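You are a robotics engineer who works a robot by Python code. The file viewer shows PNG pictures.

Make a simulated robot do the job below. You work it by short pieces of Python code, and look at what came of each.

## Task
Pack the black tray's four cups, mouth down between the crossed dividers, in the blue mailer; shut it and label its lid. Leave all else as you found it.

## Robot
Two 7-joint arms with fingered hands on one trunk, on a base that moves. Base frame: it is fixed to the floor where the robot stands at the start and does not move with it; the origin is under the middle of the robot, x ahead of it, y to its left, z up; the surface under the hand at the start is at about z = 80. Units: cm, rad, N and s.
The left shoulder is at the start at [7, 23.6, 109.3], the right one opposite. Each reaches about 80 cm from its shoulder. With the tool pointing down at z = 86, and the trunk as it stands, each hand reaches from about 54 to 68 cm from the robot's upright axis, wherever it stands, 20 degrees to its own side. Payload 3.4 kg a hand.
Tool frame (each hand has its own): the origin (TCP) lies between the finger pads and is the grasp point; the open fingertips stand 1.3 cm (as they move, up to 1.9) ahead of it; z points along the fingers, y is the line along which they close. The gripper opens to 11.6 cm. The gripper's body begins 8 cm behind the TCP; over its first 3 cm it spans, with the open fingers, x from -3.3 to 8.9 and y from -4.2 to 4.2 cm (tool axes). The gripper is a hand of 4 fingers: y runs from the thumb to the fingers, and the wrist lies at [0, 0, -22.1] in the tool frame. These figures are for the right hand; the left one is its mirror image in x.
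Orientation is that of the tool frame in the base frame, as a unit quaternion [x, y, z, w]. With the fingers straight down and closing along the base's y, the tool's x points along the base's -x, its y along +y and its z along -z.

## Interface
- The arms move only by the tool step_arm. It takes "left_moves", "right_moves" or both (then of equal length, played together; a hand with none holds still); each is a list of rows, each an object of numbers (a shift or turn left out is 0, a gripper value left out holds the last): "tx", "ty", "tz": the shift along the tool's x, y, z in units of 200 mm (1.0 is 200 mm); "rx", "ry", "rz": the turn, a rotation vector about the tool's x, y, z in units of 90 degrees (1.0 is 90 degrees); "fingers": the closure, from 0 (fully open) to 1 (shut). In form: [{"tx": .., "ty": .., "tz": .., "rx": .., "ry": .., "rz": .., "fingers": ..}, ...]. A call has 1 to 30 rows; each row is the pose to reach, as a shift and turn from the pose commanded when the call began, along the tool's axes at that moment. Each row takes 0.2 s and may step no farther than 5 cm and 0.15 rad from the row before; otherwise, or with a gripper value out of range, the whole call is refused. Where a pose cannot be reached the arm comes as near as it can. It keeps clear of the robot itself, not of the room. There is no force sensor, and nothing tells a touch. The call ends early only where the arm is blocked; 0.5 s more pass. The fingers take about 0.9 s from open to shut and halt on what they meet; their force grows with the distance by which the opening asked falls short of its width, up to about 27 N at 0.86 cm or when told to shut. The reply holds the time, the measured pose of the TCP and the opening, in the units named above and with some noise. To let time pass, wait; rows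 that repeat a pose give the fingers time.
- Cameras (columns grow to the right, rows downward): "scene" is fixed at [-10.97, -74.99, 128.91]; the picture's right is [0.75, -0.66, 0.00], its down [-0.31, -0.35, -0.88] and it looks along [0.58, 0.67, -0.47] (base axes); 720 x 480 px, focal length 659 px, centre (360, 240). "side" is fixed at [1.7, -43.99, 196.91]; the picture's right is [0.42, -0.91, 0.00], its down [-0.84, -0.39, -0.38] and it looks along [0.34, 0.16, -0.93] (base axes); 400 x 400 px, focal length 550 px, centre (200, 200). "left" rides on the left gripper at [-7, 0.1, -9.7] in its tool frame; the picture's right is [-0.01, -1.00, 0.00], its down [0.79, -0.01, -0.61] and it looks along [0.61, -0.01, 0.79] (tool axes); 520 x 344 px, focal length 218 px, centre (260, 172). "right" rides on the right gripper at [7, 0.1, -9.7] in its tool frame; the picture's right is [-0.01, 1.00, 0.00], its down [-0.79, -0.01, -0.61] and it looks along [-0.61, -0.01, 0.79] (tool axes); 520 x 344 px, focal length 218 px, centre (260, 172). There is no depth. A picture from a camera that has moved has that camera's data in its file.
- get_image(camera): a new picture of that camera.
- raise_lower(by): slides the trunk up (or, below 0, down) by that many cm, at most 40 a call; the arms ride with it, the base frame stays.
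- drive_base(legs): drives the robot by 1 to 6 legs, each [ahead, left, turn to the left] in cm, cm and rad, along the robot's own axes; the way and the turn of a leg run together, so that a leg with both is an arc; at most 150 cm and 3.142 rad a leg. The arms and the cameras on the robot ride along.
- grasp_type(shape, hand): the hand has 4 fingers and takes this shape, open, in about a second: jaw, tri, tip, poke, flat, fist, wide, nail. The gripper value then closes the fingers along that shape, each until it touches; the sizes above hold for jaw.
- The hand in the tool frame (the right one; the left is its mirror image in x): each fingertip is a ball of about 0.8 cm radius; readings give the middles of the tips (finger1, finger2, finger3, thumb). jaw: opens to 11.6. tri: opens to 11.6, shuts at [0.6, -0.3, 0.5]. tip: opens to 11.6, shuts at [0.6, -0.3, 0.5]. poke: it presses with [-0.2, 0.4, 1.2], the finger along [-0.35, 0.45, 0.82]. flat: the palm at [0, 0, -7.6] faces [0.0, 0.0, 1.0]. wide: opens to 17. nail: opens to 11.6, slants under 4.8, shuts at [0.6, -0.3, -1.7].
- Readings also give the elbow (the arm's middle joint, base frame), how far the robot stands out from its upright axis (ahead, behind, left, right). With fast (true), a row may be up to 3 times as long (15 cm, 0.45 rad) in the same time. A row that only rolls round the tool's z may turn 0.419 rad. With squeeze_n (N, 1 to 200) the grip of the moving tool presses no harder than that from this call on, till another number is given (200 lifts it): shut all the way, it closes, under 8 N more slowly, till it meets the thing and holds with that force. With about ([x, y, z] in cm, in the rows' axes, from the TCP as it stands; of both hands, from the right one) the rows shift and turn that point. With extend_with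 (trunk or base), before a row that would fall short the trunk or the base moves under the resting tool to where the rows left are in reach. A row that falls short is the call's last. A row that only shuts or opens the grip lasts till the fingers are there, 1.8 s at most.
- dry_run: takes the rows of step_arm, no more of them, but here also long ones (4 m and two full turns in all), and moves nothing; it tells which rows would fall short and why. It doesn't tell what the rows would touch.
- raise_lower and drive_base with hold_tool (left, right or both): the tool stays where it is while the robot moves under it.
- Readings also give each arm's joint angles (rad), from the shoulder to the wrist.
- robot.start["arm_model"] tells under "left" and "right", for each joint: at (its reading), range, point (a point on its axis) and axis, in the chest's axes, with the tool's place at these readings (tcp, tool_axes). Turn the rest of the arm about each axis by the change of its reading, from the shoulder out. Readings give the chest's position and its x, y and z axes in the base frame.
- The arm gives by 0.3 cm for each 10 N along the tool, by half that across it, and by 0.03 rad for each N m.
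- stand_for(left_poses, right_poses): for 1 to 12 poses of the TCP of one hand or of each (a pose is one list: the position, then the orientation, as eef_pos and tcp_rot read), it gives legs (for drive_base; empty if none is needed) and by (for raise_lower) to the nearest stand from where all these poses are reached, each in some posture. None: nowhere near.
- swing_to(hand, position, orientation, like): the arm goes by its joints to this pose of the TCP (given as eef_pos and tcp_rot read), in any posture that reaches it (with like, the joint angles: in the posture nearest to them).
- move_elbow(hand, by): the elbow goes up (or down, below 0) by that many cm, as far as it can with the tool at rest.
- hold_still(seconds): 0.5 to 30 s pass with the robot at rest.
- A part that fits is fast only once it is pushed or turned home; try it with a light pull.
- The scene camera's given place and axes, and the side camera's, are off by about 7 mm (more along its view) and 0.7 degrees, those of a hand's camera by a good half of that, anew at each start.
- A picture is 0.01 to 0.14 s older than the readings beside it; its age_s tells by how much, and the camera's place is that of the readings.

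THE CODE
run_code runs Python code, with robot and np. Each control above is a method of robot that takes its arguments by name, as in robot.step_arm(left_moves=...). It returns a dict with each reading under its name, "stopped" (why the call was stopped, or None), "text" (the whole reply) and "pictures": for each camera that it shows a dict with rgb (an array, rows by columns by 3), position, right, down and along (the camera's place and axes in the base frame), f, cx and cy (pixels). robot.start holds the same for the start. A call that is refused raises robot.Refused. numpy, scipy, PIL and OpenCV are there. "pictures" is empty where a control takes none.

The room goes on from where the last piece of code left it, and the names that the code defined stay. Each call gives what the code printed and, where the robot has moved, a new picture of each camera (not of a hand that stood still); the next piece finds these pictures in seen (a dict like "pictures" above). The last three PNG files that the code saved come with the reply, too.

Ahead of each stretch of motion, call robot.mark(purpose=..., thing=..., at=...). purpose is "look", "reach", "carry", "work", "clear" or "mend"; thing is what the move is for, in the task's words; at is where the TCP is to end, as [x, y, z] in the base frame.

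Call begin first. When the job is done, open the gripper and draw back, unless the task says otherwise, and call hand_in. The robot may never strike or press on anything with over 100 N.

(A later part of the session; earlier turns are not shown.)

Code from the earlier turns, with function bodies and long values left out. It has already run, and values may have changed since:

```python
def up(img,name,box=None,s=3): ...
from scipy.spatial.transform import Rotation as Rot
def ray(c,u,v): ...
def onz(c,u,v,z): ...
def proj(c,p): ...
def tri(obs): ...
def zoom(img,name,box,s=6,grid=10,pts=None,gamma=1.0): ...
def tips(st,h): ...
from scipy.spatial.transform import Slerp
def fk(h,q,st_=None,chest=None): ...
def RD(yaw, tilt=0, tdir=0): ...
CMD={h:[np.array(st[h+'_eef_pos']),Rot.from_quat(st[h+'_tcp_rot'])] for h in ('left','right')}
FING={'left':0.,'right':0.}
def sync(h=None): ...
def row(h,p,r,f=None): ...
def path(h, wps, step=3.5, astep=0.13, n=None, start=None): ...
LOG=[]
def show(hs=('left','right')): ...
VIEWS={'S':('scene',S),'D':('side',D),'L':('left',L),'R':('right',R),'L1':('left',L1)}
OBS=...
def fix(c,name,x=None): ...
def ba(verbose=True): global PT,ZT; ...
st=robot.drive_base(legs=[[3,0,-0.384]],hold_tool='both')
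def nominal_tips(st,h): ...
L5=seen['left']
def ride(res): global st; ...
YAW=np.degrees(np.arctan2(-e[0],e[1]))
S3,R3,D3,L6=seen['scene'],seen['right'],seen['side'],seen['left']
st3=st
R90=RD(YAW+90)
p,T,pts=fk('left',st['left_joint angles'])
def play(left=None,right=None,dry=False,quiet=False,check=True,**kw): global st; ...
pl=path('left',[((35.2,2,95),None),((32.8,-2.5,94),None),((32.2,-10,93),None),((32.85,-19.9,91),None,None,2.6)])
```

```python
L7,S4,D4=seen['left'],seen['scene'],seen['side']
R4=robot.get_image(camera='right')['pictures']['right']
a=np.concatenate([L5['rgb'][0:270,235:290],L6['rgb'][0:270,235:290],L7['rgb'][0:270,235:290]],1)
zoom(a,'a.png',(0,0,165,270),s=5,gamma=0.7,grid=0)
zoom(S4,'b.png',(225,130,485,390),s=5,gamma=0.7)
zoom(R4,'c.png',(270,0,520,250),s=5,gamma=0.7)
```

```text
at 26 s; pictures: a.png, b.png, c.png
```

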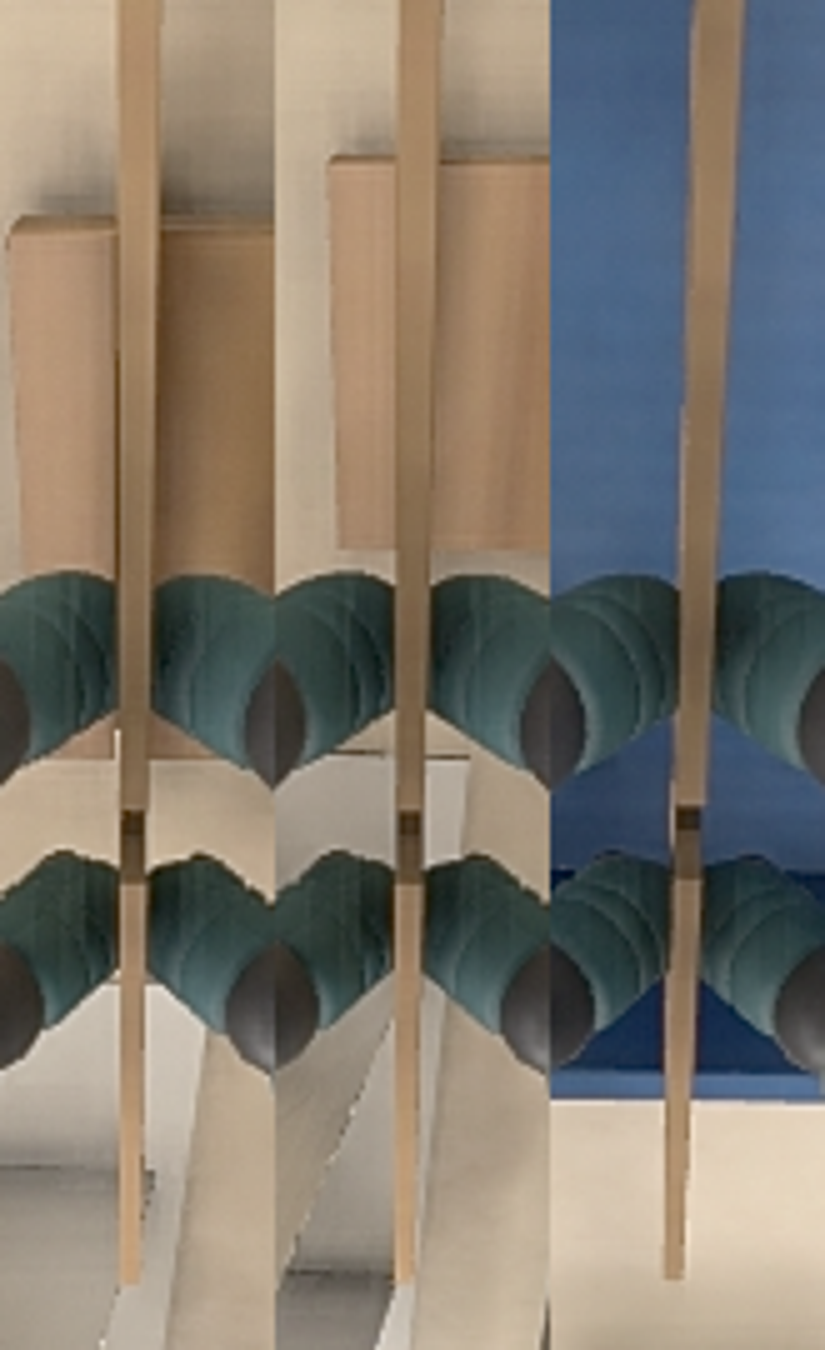

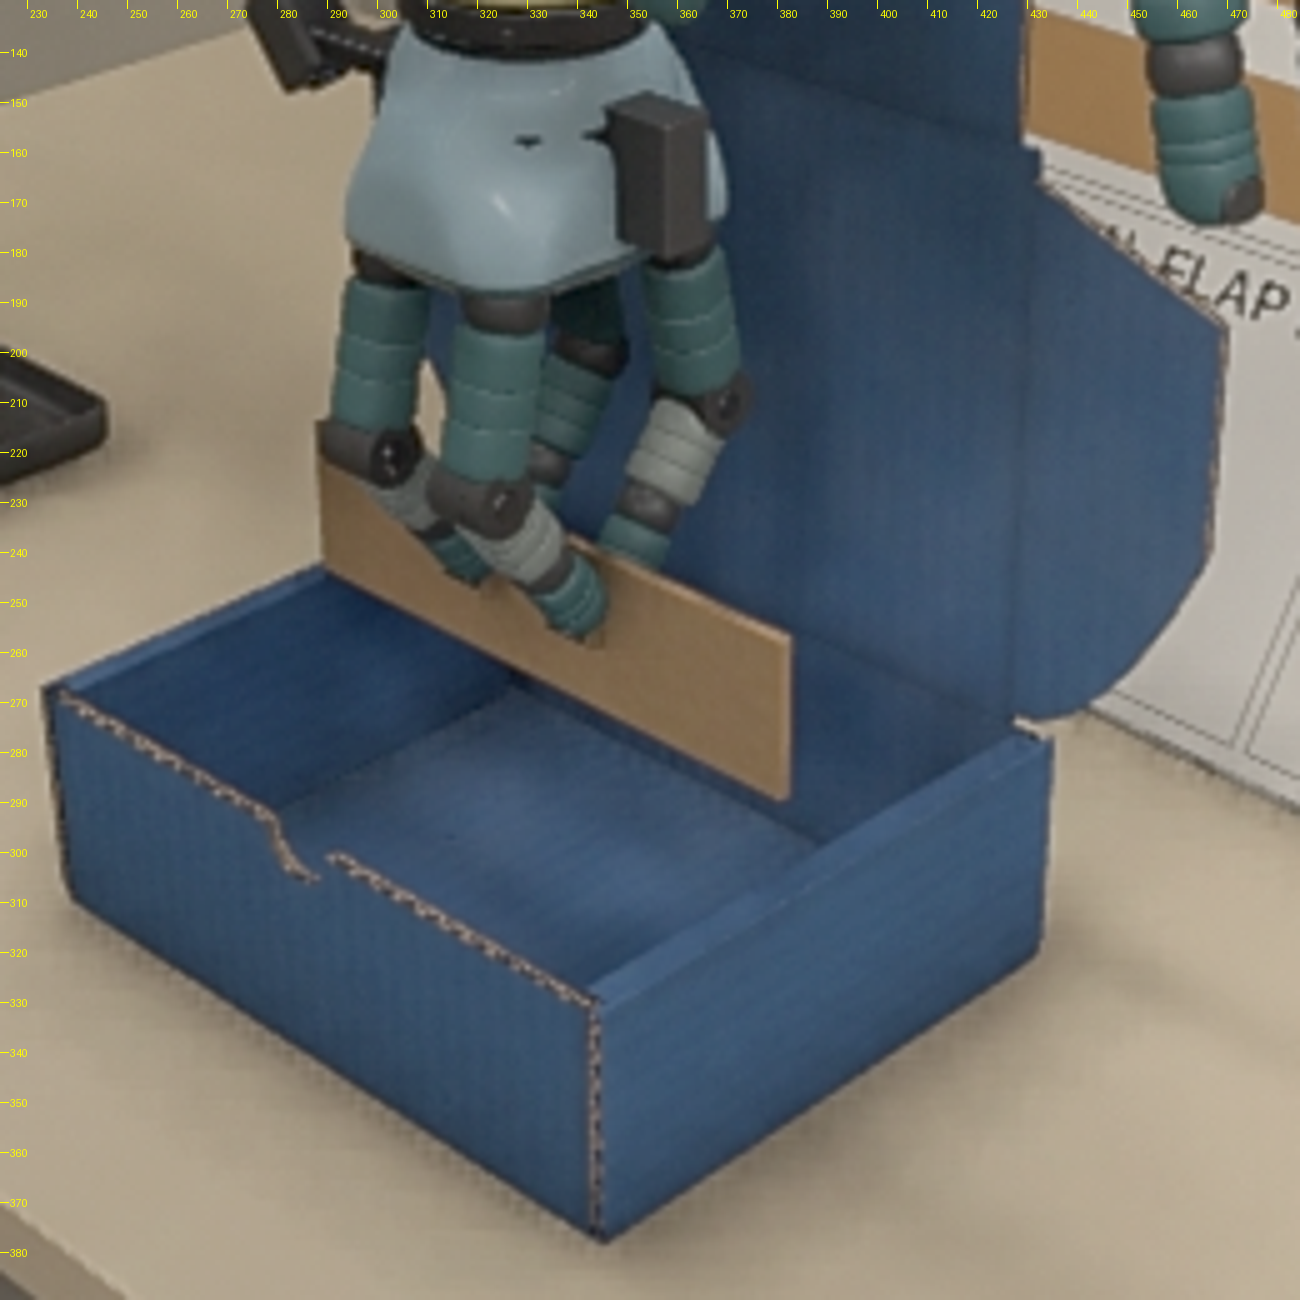

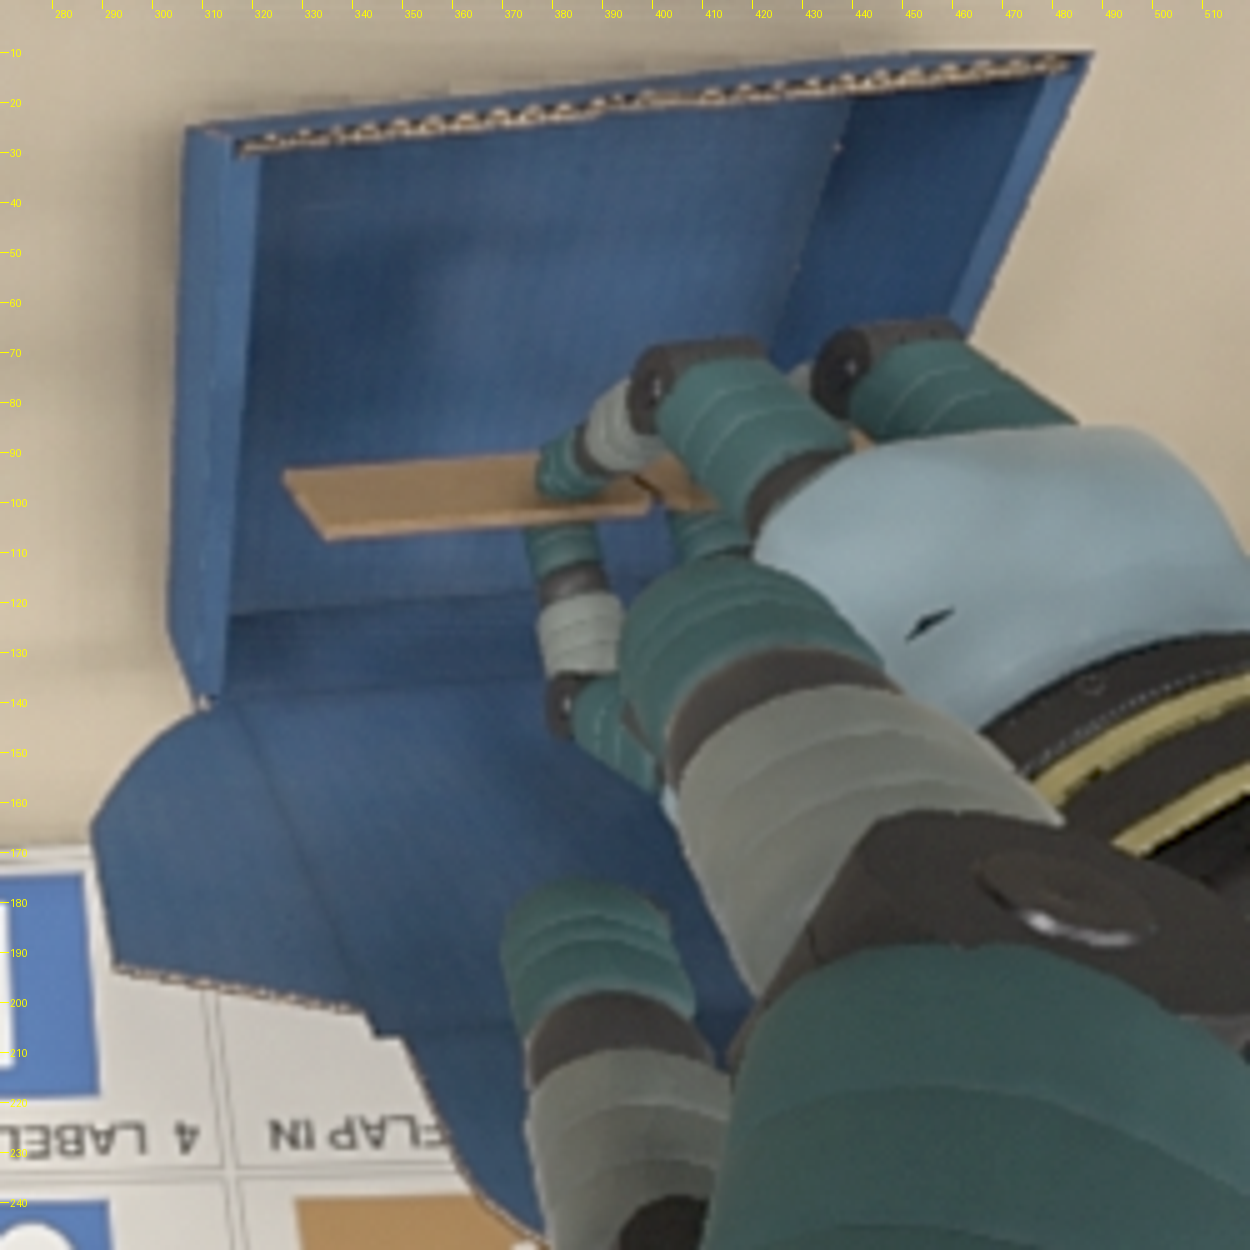

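```python
VIEWS['R4']=('right',R4)
for n,uv in {'FRb':(307.2,25.4),'BRb':(303.4,126),'BRt':(309,139.4),'FLt':(488.8,10.4)}.items(): OBS[n]['R4']=uv
OBS['RwA']={'R':(300.5,236.3),'R4':(288.2,165.6),'S':(467.6,241)}
OBS['RwB']={'R':(310.5,303.3),'R4':(292.8,194),'S':(470.6,195.6)}
OBS['dRb']={'R4':(326.4,94.2),'S':(382.0,290)}
OBS['dRt']={'R4':(334.8,107.4),'S':(383.2,257),}
VIEWS['L7']=('left',L7); OBS['dRt']['L7']=(260,255.8)
C=ba(False)
for n in ['FRb','FLb','BRb','BLb','FLt','FRt','BRt','BLt','BLib','RwA','RwB','LwA','LwB','dRb','dRt','lidTL','flapTL']: print(n,PT[n].round(2),{v:(proj(C[v],PT[n])-uv).round(1).tolist() for v,uv in OBS[n].items()})
def onplane(c,u,v,p0,n):
    o,d=ray(c,u,v); return o+d*((np.array(p0)-o)@n)/(d@n)
ex=np.array([np.cos(np.radians(YAW)),np.sin(np.radians(YAW)),0]); ey=np.array([-ex[1],ex[0],0]); ez=np.array([0,0,1.])
tcp=np.array(st['left_eef_pos'])
for uv in [(288.4,214.4),(289.4,244.2),(383.2,257),(382.6,290)]: print(onplane(C['S'],*uv,tcp,ex).round(2))
print('slot',onz(C['L7'],262.7,161.2,91.45),onz(C['L7'],262.4,176,91.45),onz(C['L7'],268.6,0,91.45),onz(C['L7'],260,255.8,91.45))
print('tips',proj(C['R'],tips(robot.start,'right')))
```

```text
table 80.14
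scene [ 0.04 -0.02  0.39] [-0.51  0.02  0.37]
side [ 0.14 -0.39 -0.47] [-0.1   0.23  0.16]
left [-0.09  0.11 -0.26] [ 0.07 -0.23 -0.23]
right [-0.57 -0.15  0.94] [-0.   -0.13 -0.16]
FRb [ 25.92 -30.38  80.13] {'S': [0.1, -0.2], 'R': [-0.1, -0.1], 'D': [-0.1, 0.2], 'R4': [0.1, 0.0]}
FLb [ 24.46 -10.57  80.1 ] {'S': [-0.1, -0.6], 'D': [0.4, 0.5]}
BRb [ 41.45 -29.23  80.19] {'S': [0.6, -0.5], 'R': [-0.3, -0.6], 'L': [-0.5, -0.5], 'R4': [-0.0, -1.0]}
BLb [39.81 -9.5  80.14] {'L': [0.0, 0.1], 'L2': [0.1, -0.1]}
FLt [ 24.31 -10.56  86.44] {'S': [0.0, -0.1], 'D': [-0.2, 0.2], 'R4': [-0.1, 0.0]}
FRt [ 25.83 -30.61  86.66] {'S': [-0.1, -0.0], 'R': [-0.0, 0.0]}
BRt [ 41.28 -29.32  86.5 ] {'S': [-0.1, 0.4], 'R': [-0.1, 0.1], 'L': [-0.2, 0.4], 'R4': [-0.0, 1.3]}
BLt [39.73 -9.45 86.44] {'S': [-0.7, 0.1], 'L': [0.7, -0.2], 'D': [-0.3, -0.8]}
BLib [ 39.55 -10.16  80.2 ] {'S': [0.3, -0.0], 'D': [-0.5, 0.3]}
RwA [ 41.7  -33.32  92.95] {'R': [-0.2, 0.8], 'R4': [0.1, 0.2], 'S': [-0.6, 1.0]}
RwB [ 41.56 -33.42  98.92] {'R': [0.0, -0.4], 'R4': [-0.2, -0.2], 'S': [0.2, -1.0]}
LwA [39.48 -5.23 92.96] {'L': [-0.1, 0.0], 'D': [0.2, 0.1]}
LwB [39.45 -5.28 98.9 ] {'L': [-0.0, 0.3], 'D': [0.1, -0.8], 'S': [0.0, 0.6]}
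dRb [ 33.46 -28.09  87.53] {'R4': [-0.1, 0.1], 'S': [-0.1, 0.0]}
dRt [ 33.66 -28.    91.76] {'R4': [0.2, -0.6], 'S': [-0.2, 0.3], 'L7': [0.5, 0.3]}
lidTL [ 39.69 -10.61 101.38] {'L': [-0.0, 0.0], 'S': [0.0, 0.0]}
flapTL [ 39.78 -11.33 106.01] {'S': [0.1, -0.0], 'D': [-0.2, 0.1]}
[ 32.43 -11.59  91.56]
[ 32.41 -11.4   87.14]
[ 33.71 -27.97  91.77]
[ 33.71 -27.94  87.35]
slot [ 32.98532594 -19.55254156  91.45      ] [ 33.06736175 -20.55340381  91.45      ] [ 32.52451547 -12.81341065  91.45      ] [ 33.65376068 -28.45559523  91.45      ]
tips [[411.36710249 128.06113769]
 [384.6884556  189.29340176]
 [155.18769584 188.88852763]
 [131.71021417 129.37549395]]
at 26 s; pictures: none, as the robot has not moved
```

```python
CMD['left'][0]=CMD['left'][0]+np.array([0.15,0,-0.12])
robot.mark(purpose="carry",thing="long divider",at=[32.9,-20.03,83.85])
T=np.array([32.9,-20.03,83.85])
r=play(left=path('left',[(T+[0,0,4.5],None,None,1.5),(T+[0,0,1],None,None,1.5),(T,None,None,0.5)]))
S5=robot.get_image(camera='scene')['pictures']['scene']; R5=robot.get_image(camera='right')['pictures']['right']; L8=robot.get_image(camera='left')['pictures']['left']
zoom(S5,'a.png',(225,130,485,390),s=4,gamma=0.7)
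zoom(R5,'b.png',(270,0,520,250),s=4,gamma=0.7)
print(st['left_fingertips'])
```

```text
left pos [32.99, -19.78, 83.91] err [0.09 0.25 0.06] rerr [0.2 0.2 0.1] open 0.0 q [1.29, 0.086, -1.766, 1.639, -1.868, 1.381, 2.073] elbow [42.43, 8.48, 112.65]
t 28.1 stopped None base [2.89, -0.42, -0.382] chest [3.2, -0.85, 120.89]
[[-1.9, 0.63, 0.45], [1.86, 0.7, 0.3], [1.86, -0.64, 0.37], [-1.94, -0.69, 0.51]]
at 28 s; pictures: scene, left, side, a.png, b.png
```

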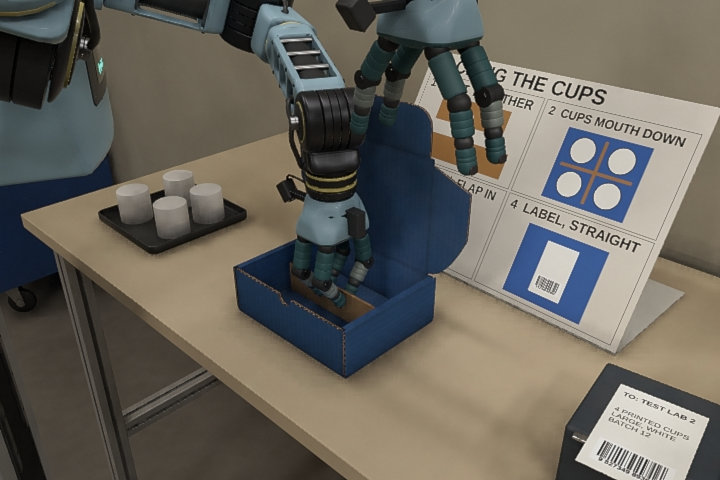

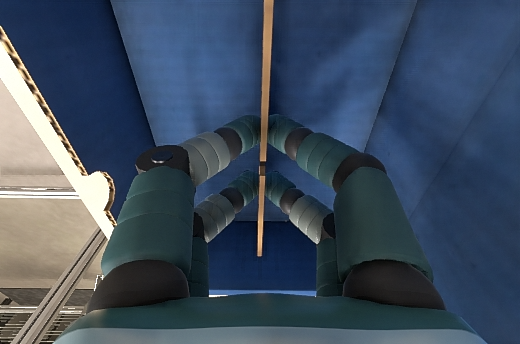

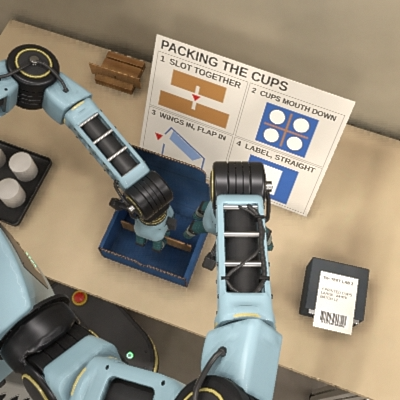

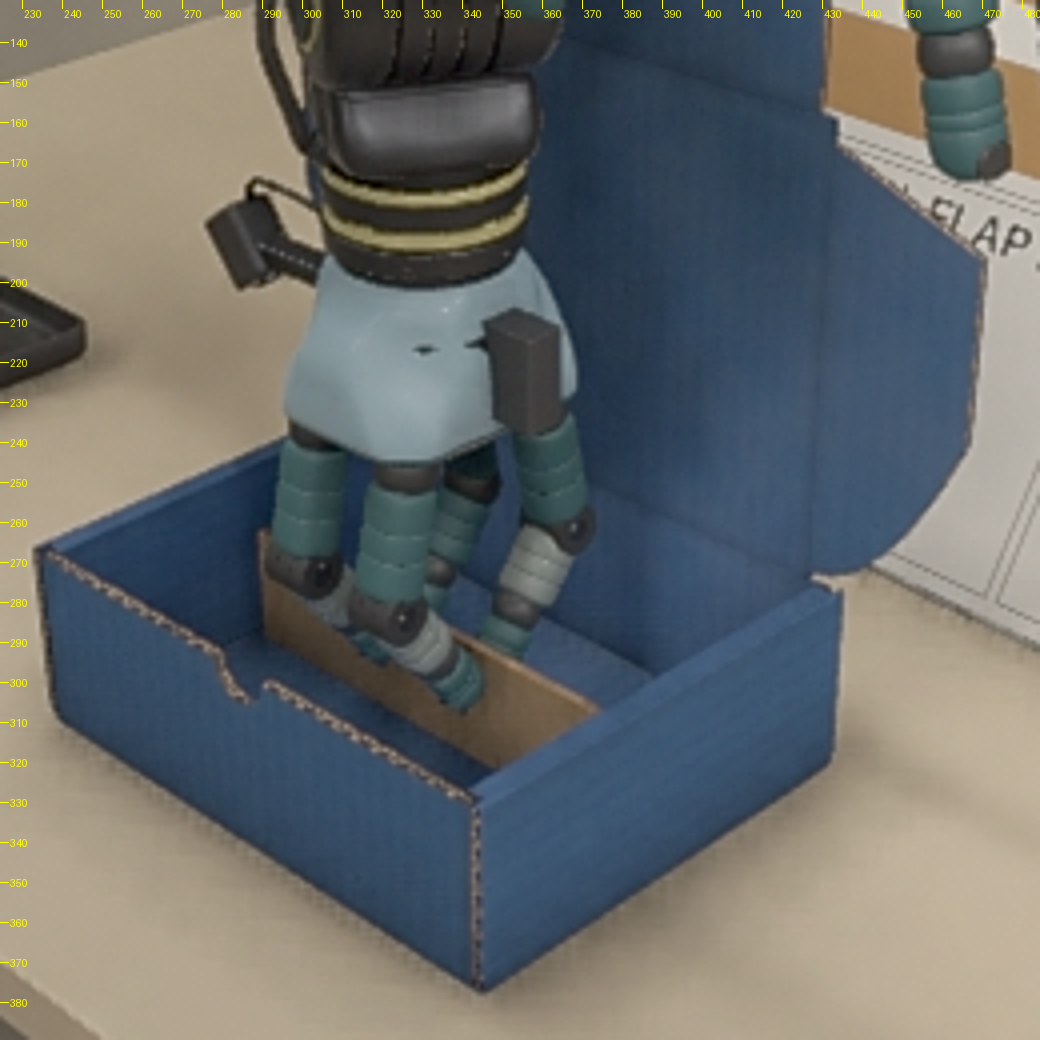

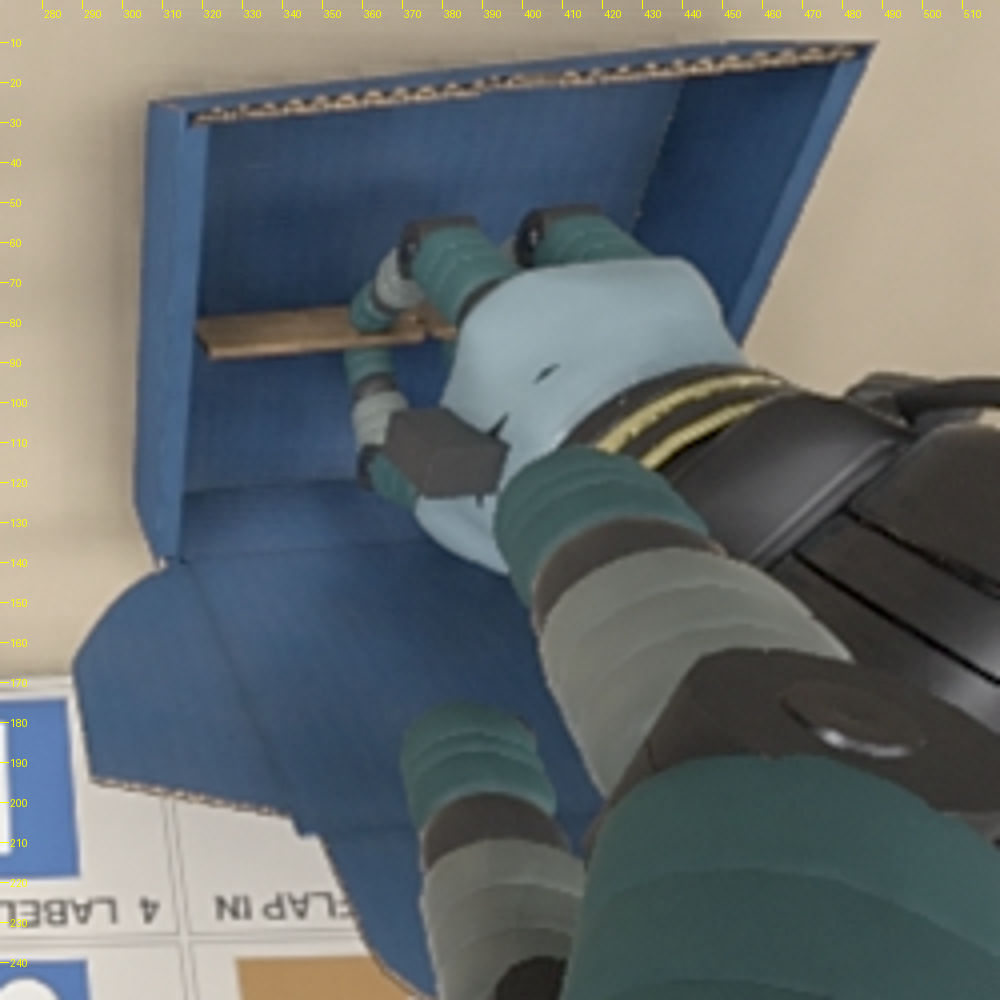

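```python
print(onplane(fix(S5,'scene'),290.7,289.5,st['left_eef_pos'],ex))
r=play(left=path('left',[(T+[0,0,-0.2],None,None,0.5,2)]))
L9=robot.get_image(camera='left')['pictures']['left']
robot.mark(purpose="clear",thing="long divider",at=[32.7,-19.9,90])
r=play(left=path('left',[(None,None,0.9,1,2),(None,None,0.78,1,2),(T+[0,0,2],None,0.72,1.1),(T+[-0.3,0,6.2],None,0.72,2.2)]))
a=np.concatenate([L8['rgb'][0:270,235:290],L9['rgb'][0:270,235:290]],1)
zoom(a,'a.png',(0,0,110,270),s=4,gamma=0.7,grid=0)
```

```text
[ 32.31358804 -11.16167313  80.01081116]
left pos [32.8, -19.77, 83.65] err [-0.1   0.26  0.  ] rerr [0.2 0.  0.2] open 0.0 q [1.288, 0.084, -1.766, 1.634, -1.869, 1.381, 2.072] elbow [42.62, 8.58, 112.43]
t 28.9 stopped None base [2.89, -0.41, -0.38] chest [3.19, -0.82, 120.9]
left pos [32.82, -20.01, 90.05] err [0.22 0.02 0.  ] rerr [0.1 0.1 0.2] open 3.1 q [1.382, 0.106, -1.665, 1.73, -1.775, 1.489, 2.105] elbow [43.37, 8.5, 115.33]
t 32.1 stopped None base [2.89, -0.42, -0.382] chest [3.2, -0.85, 120.89]
at 32 s; pictures: scene, left, side, a.png
```

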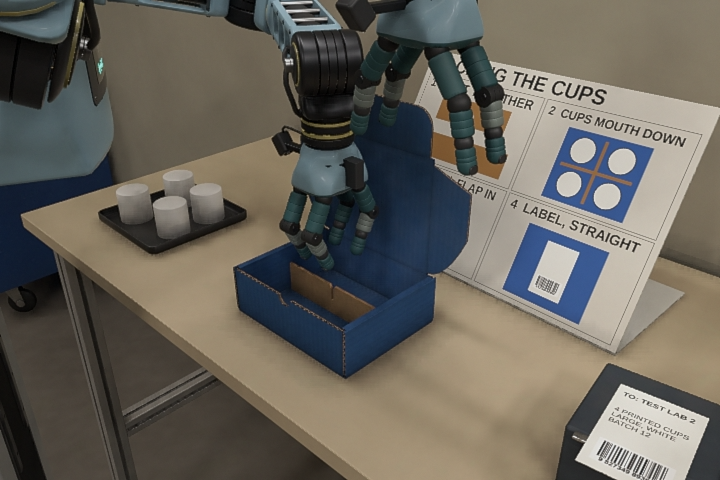

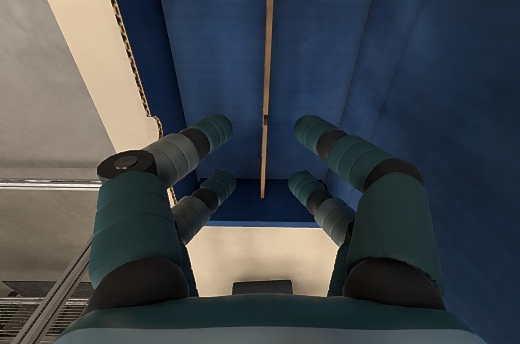

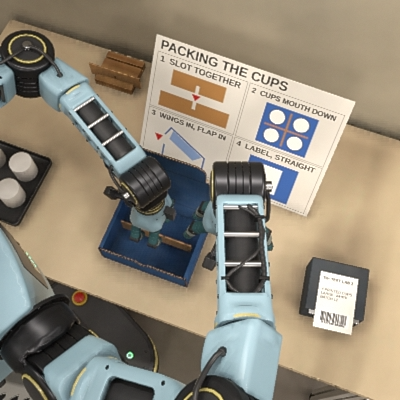

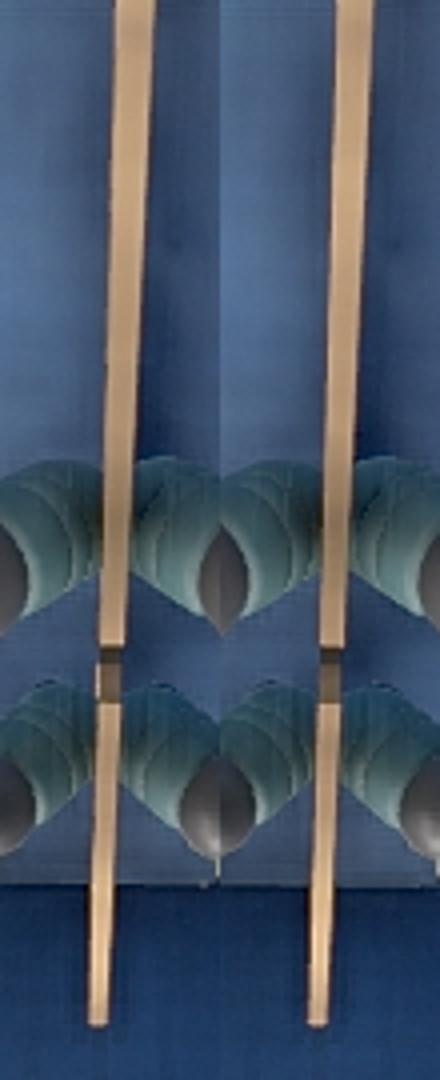

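```python
L10,S6,D6=seen['left'],seen['scene'],seen['side']; stL10=st
def curve(h,pts,yaws=None,rots=None,fing=None,n=None,ease=True):
    # smooth path through pts from the commanded pose; rots: list of (fraction, Rotation)
    from scipy.interpolate import PchipInterpolator
    P_=np.array([CMD[h][0]]+[np.array(p,float) for p in pts]); d=np.r_[0,np.cumsum(np.linalg.norm(np.diff(P_,axis=0),axis=1))]; d/=d[-1]
    f=PchipInterpolator(d,P_); ss=np.linspace(0,1,401); pp=f(ss)
    if rots:
        ks=[0]+[d[i+1] for i,_ in rots]; rs=[CMD[h][1]]+[r for _,r in rots]
        if ks[-1]<1: ks.append(1); rs.append(rs[-1])
        rr=Slerp(ks,Rot.concatenate(rs))(np.clip(ss,0,1))
    else: rr=Rot.concatenate([CMD[h][1]]*401)
    ff=np.full(401,FING[h]) if not fing else np.interp(ss,[0]+[d[i+1] for i,_ in fing],[FING[h]]+[x for _,x in fing])
    cost=np.r_[0,np.cumsum(np.maximum(np.linalg.norm(np.diff(pp,axis=0),axis=1)/3.6,(rr[:-1].inv()*rr[1:]).magnitude()/0.135))]
    k=n or int(np.ceil(cost[-1]))
    w=np.ones(k+(1 if ease and not n else 0))
    if ease and len(w)>2 and not n: w[0]=0.55;w[-1]=0.45
    tt=np.cumsum(w)/w.sum()*cost[-1]
    idx=[min(400,int(round(np.interp(t,cost,np.arange(401))))) for t in tt]; idx[-1]=400
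    return [(pp[i],rr[i],float(ff[i])) for i in idx]
robot.mark(purpose="reach",thing="short divider",at=[65.9,7.86,84.4])
pl=curve('left',[(32.2,-10,93),(33,-2.5,94),(36,2.3,95),(47,8.5,95),(58,9.5,93.5),(64.5,8.3,91)],rots=[(1,R90),(3,RD(YAW+20)),(4,RD(YAW-50)),(5,RD(YAW-90))],fing=[(5,0.76)])
print(len(pl))
r=play(left=pl)
```

```text
30
left hand would fall short: row 30 (row 30: joint 6, 7 at its end (1 is at the shoulder); short by 0.2 cm and 0.698 rad; another posture of the arm reaches the last pose; with extend_with the robot looks for a place from which the rows are in reach)
left fingertips at the last pose, as now bent (base frame): [[67.1, 6.8, 90.6], [66.7, 10.6, 90.7], [61.9, 10.2, 90.7], [62.3, 6.4, 90.6]]
Traceback (most recent call last):
  File "code27", line 24, in <module>
    r=play(left=pl)
  File "code22", line 15, in play
    if 'fall short' in t or 'every row is in reach' not in t: print(t); raise RuntimeError('dry run fails at chunk %d'%i)
                                                                        ^^^^^^^^^^^^^^^^^^^^^^^^^^^^^^^^^^^^^^^^^^^^^^^^^
RuntimeError: dry run fails at chunk 0
at 32 s; pictures: scene, side
```

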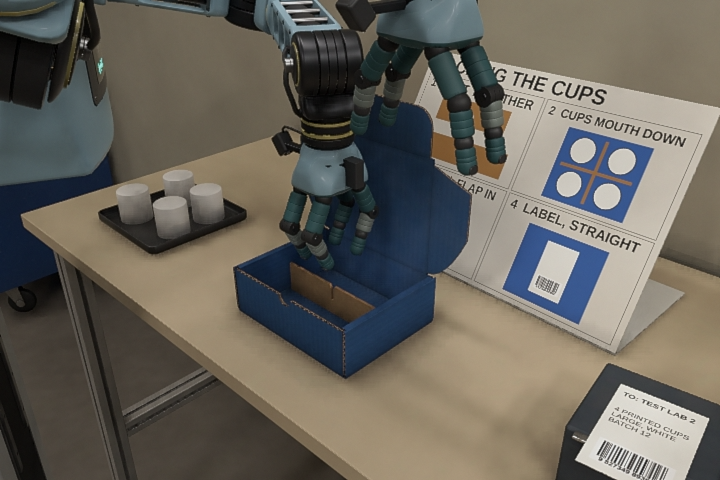

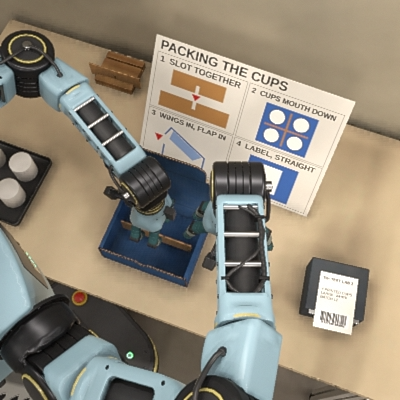

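```python
def rows(h,v):
    out=[];prev=np.zeros(3)
    for x in v:
        o=row(h,*x); w=np.array([o['rx'],o['ry'],o['rz']]); m=np.linalg.norm(w)
        if m>1e-6:
            w2=w*(1-4/m)
            if np.linalg.norm(w2-prev)<np.linalg.norm(w-prev): w=w2
        o['rx'],o['ry'],o['rz']=map(float,w); prev=w; out.append(o)
    return out
def play(left=None,right=None,dry=False,quiet=False,check=True,**kw):
    global st
    Pz={k:list(v) for k,v in {'left':left,'right':right}.items() if v}
    n=max(len(v) for v in Pz.values())
    for v in Pz.values(): v+= [v[-1]]*(n-len(v))
    if check or dry:
        idx=list(np.linspace(0,n-1,min(n,30)).round().astype(int))
        t=robot.dry_run(**{h+'_moves':rows(h,[v[j] for j in idx]) for h,v in Pz.items()})['text']
        if dry: print(t); return
        if 'fall short' in t or 'every row is in reach' not in t: print(t); raise RuntimeError('dry run fails')
    for i in range(0,n,30):
        res=robot.step_arm(**{h+'_moves':rows(h,v[i:i+30]) for h,v in Pz.items()},**kw)
        st=res; LOG.append(res)
        for h,v in Pz.items():
            x=v[i:i+30][-1]; CMD[h]=[np.array(x[0]),x[1]]; FING[h]=x[2]
        extra=[(k,res[k]) for k in res if k not in robot.start and 'joints allow' not in k]
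        if extra: print('TEXT',extra)
        if res['stopped'] or any('out of reach' in k for k,_ in extra):
            print('STOPPED',res['stopped']); show(Pz.keys())
            for h in Pz: sync(h)
            raise RuntimeError('stopped')
    if not quiet: show(Pz.keys())
    return res
def pic(n): return robot.get_image(camera=n)['pictures'][n]
r=play(left=pl)
```

```text
left pos [64.64, 8.65, 91.14] err [0.14 0.35 0.14] rerr [0.5 0.  0.1] open 2.77 q [1.487, 0.904, -1.682, 1.403, -1.599, 1.393, -2.171] elbow [43.41, 29.7, 119.04]
t 38.9 stopped None base [2.89, -0.42, -0.382] chest [3.34, -0.63, 121.04]
at 39 s; pictures: scene, left, side
```

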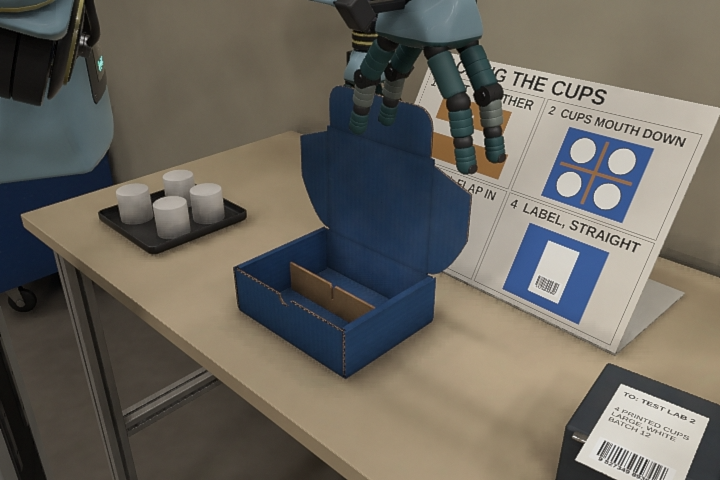

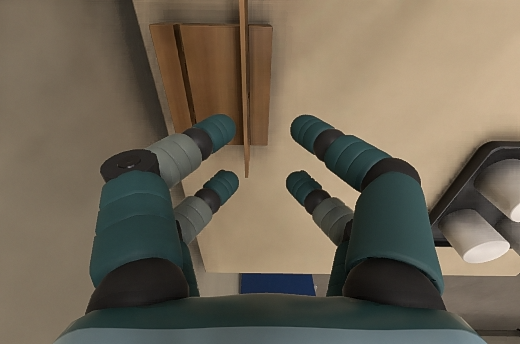

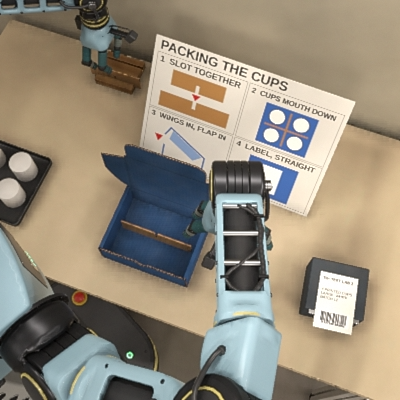

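```python
L11,S7,D7=seen['left'],seen['scene'],seen['side']; R7=pic('right'); stL11=st
zoom(L11,'a.png',(140,0,310,200),s=6,gamma=0.7)
zoom(S7,'b.png',(280,250,390,335),s=12,gamma=0.6,grid=5)
zoom(R7,'c.png',(305,55,455,110),s=9,gamma=0.6,grid=10)
```

```text
at 39 s; pictures: a.png, b.png, c.png
```

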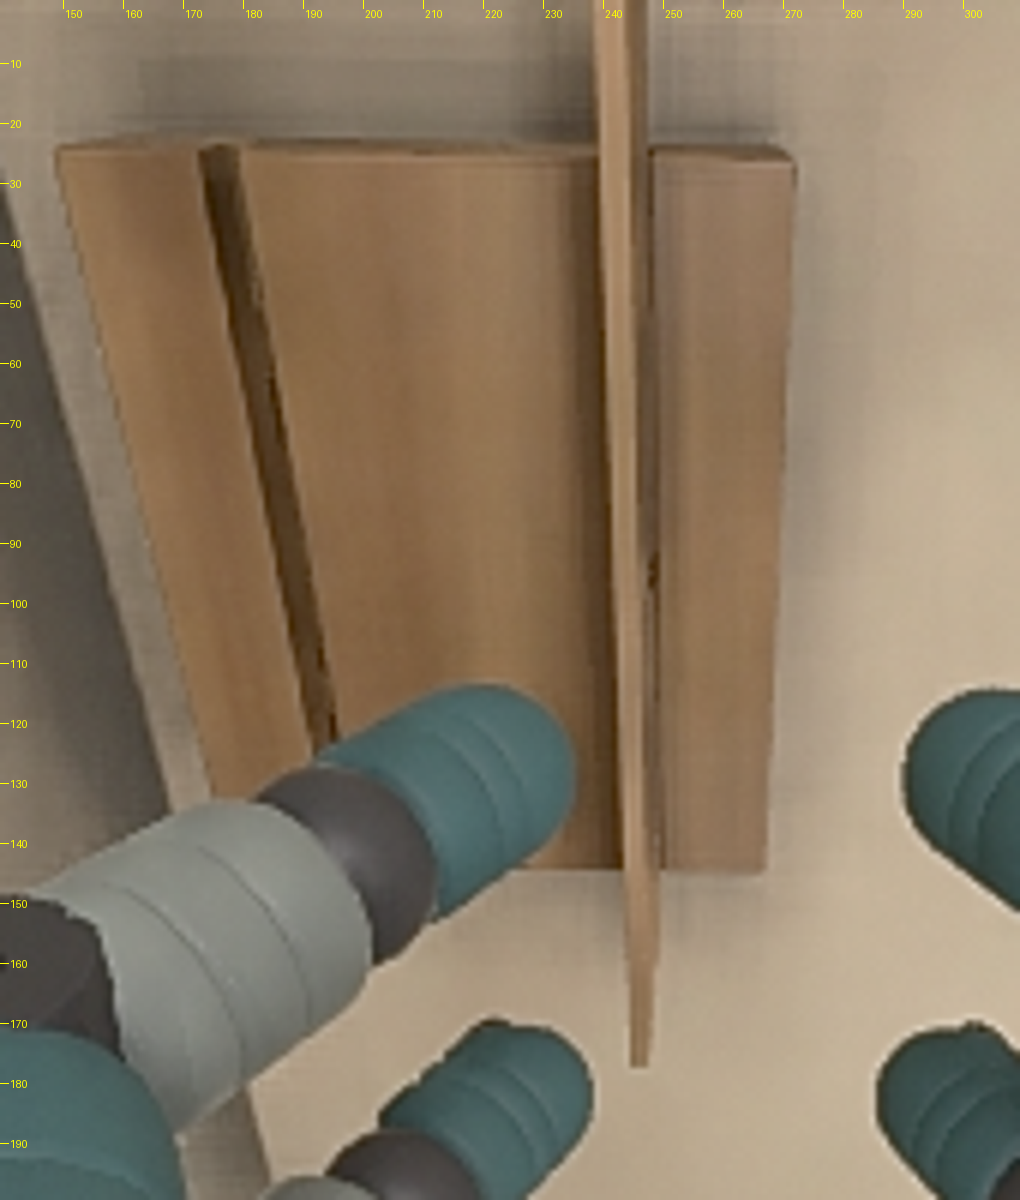

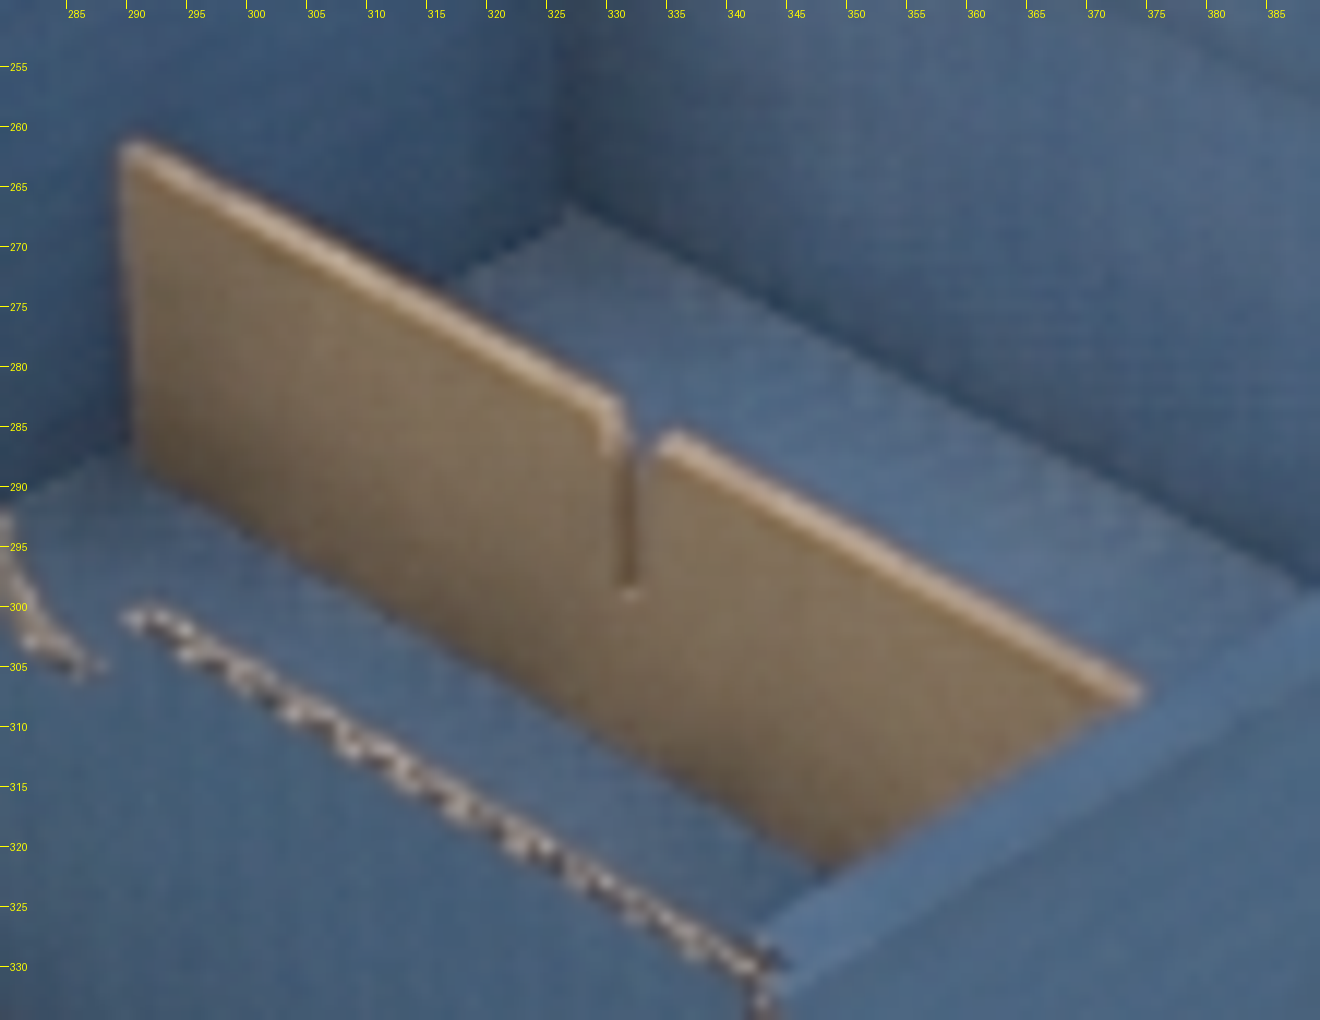

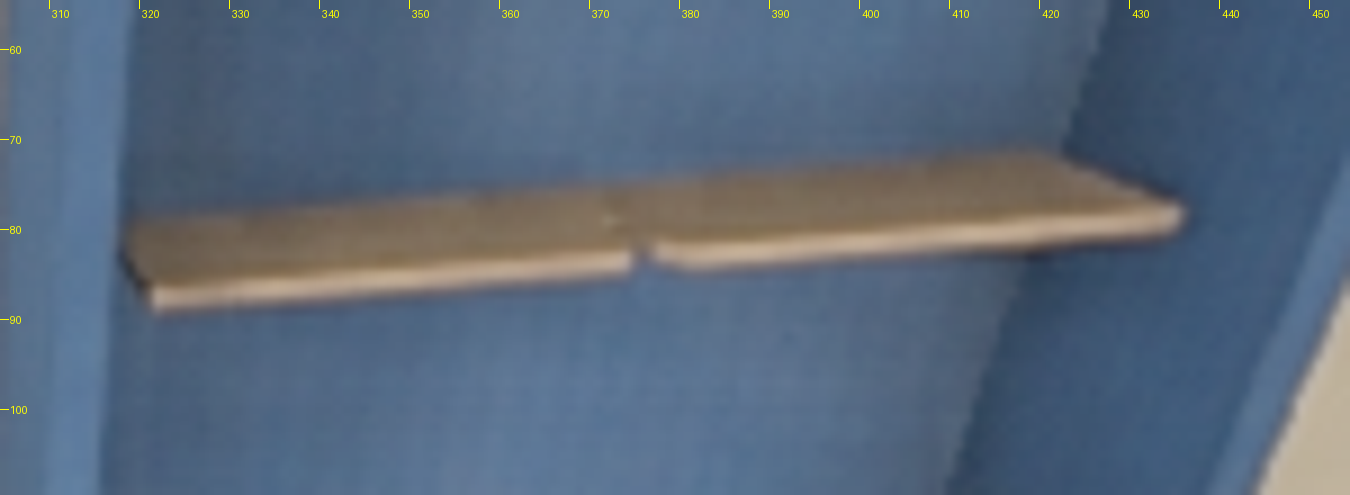

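```python
VIEWS['L11']=('left',L11);VIEWS['R7']=('right',R7);VIEWS['L10']=('left',L10)
OBS['rackRt']['L11']=(272.2,26.8);OBS['rackLt']['L11']=(267.3,145.5);OBS['shortLt']['L11']=(246.7,178)
zoom(L10,'a.png',(245,100,285,210),s=10,gamma=0.7,grid=5)
OBS['slot']={'S':(333.2,285.2),'R7':(378,83.5),'L10':(265.7,120.2)}
OBS['dL']={'S':(290.7,262.3),'R7':(436.3,78.8)}
OBS['dR']={'R7':(322,88.2),'L10':(262.8,198)}
for n in ('FRb','FLt'): OBS[n]['R7']=OBS[n]['R4']
C=ba(False)
for n in ['rackRt','rackLt','shortLt','slot','dL','dR']: print(n,PT[n].round(2),{v:(proj(C[v],PT[n])-uv).round(1).tolist() for v,uv in OBS[n].items()})
zt=PT['shortLt'][2]
print(onz(C['L11'],241,0,zt),onz(C['L11'],244.3,100,zt),onz(C['L11'],246.7,178,zt),onz(C['L11'],248.5,95.5,82.5))
```

```text
table 80.13
scene [ 0.04 -0.02  0.41] [-0.51  0.03  0.38]
side [ 0.15 -0.33 -0.48] [-0.07  0.23  0.19]
left [-0.06  0.1  -0.25] [ 0.07 -0.19 -0.17]
right [-0.55 -0.14  0.96] [-0.   -0.22 -0.17]
rackRt [64.34  2.71 82.03] {'D': [-0.0, 0.0], 'L1': [-0.4, 0.0], 'L2': [0.6, 0.1], 'L11': [0.2, 0.1]}
rackLt [63.57 12.67 82.09] {'D': [-0.1, -0.7], 'L1': [-0.0, -0.0], 'L2': [0.0, -0.1], 'L11': [0.2, -0.2]}
shortLt [65.41 14.58 85.21] {'D': [0.2, 0.2], 'L1': [0.3, 0.0], 'L2': [-0.1, -0.0], 'L11': [0.1, -0.0]}
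slot [ 32.99 -19.71  84.43] {'S': [0.1, 0.1], 'R7': [0.2, 0.1], 'L10': [-0.0, 0.0]}
dL [ 32.39 -11.47  84.43] {'S': [-0.1, -0.1], 'R7': [-0.1, 0.0]}
dR [ 33.58 -27.93  84.46] {'R7': [0.0, -0.0], 'L10': [0.0, 0.0]}
[66.45868585  1.38026092 85.20812631] [65.99444488  7.16067046 85.20812631] [65.4146124  14.58651114 85.20812631] [65.77348604  7.71162959 82.5       ]
at 39 s; pictures: a.png
```

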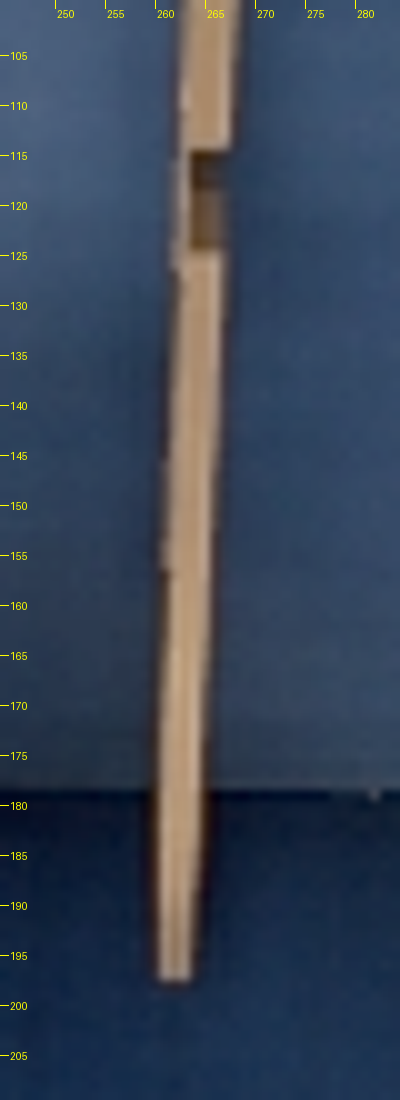

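```python
def trim(h,g=0.8,gr=0.7):
    CMD[h][0]=CMD[h][0]+g*(np.array(st[h+'_eef_pos'])-CMD[h][0])
    e=(Rot.from_quat(st[h+'_tcp_rot'])*CMD[h][1].inv()).as_rotvec()
    CMD[h][1]=Rot.from_rotvec(e*gr)*CMD[h][1]
trim('left')
G=np.array([65.94,7.86,84.5]); Rm90=RD(4.5-90)
r=play(left=path('left',[(G+[0,0,3.2],Rm90,0.78,1.8),(G,None,0.8,1.2)]))
e=np.array(st['left_eef_pos'])-G
if np.abs(e).max()<0.25:
    r=play(left=path('left',[(G,None,1.0,1,2)]),squeeze_n=14)
    print(st['left_fingertips'])
    robot.mark(purpose="carry",thing="short divider",at=[32.99,-19.71,89])
    r=play(left=path('left',[(G+[0,0,2],None,None,1.0),(G+[-1.5,0.2,7],None,None,2.6)]))
```

```text
left pos [65.77, 7.82, 84.38] err [-0.17 -0.04 -0.12] rerr [0.2 0.1 0.3] open 2.3 q [1.36, 0.792, -1.7, 1.22, -1.621, 1.258, -2.229] elbow [44.04, 27.22, 116.04]
t 41.4 stopped None base [2.89, -0.42, -0.382] chest [3.35, -0.64, 121.04]
left pos [65.78, 7.82, 84.42] err [-0.16 -0.04 -0.08] rerr [0.2 0.1 0.3] open 0.0 q [1.361, 0.792, -1.698, 1.222, -1.62, 1.26, -2.229] elbow [44.04, 27.22, 116.04]
t 43.3 stopped None base [2.89, -0.42, -0.382] chest [3.37, -0.63, 121.04]
[[-1.95, 0.82, 0.37], [1.93, 0.77, 0.44], [1.91, -0.55, 0.36], [-1.9, -0.55, 0.37]]
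left pos [64.52, 7.96, 91.48] err [ 0.08 -0.1  -0.02] rerr [0.2 0.  0.3] open 0.0 q [1.515, 0.897, -1.707, 1.415, -1.581, 1.388, -2.154] elbow [43.51, 30.0, 119.27]
t 44.9 stopped None base [2.89, -0.42, -0.382] chest [3.25, -0.79, 120.68]
at 45 s; pictures: scene, left, side
```

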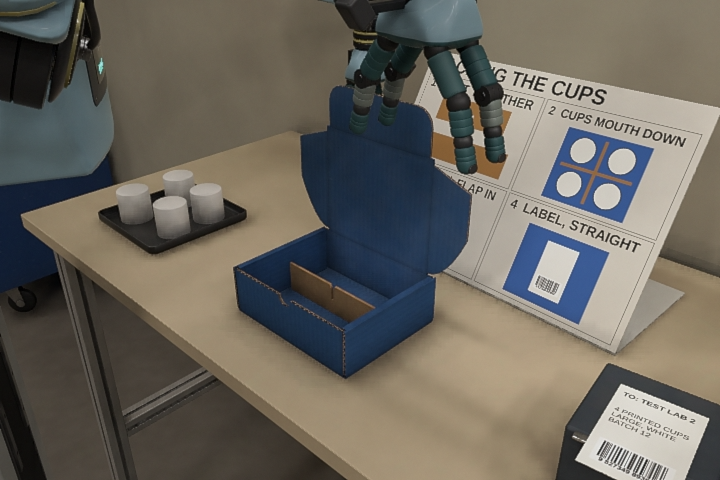

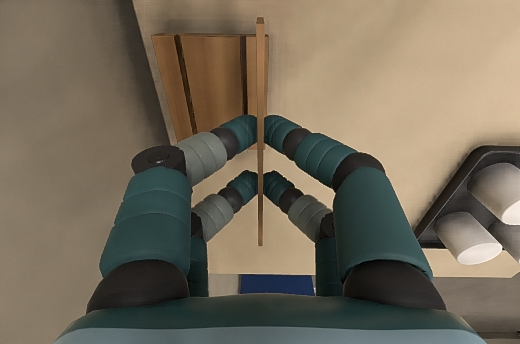

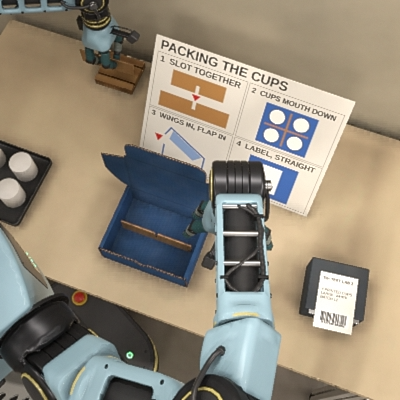

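```python
L12=seen['left']; stL12=st
Rx=RD(4.15-180)
pl=curve('left',[(47,8,95),(39.5,5.2,95),(35.5,1.7,94.7),(32.4,-2.8,94.2),(31.4,-10,93),(32.9,-19.7,90.6)],rots=[(0,RD(-90)),(3,RD(-125)),(4,RD(-155)),(5,Rx)])
print(len(pl))
r=play(left=pl)
```

```text
18
left pos [32.88, -20.0, 90.75] err [-0.02 -0.3   0.15] rerr [ 0.1  0.3 -0.1] open 0.0 q [1.457, 0.098, -1.724, 1.724, -1.703, 1.426, -2.613] elbow [43.68, 8.21, 117.64]
t 49.2 stopped None base [2.89, -0.42, -0.382] chest [3.08, -0.86, 121.31]
at 49 s; pictures: scene, left, side
```

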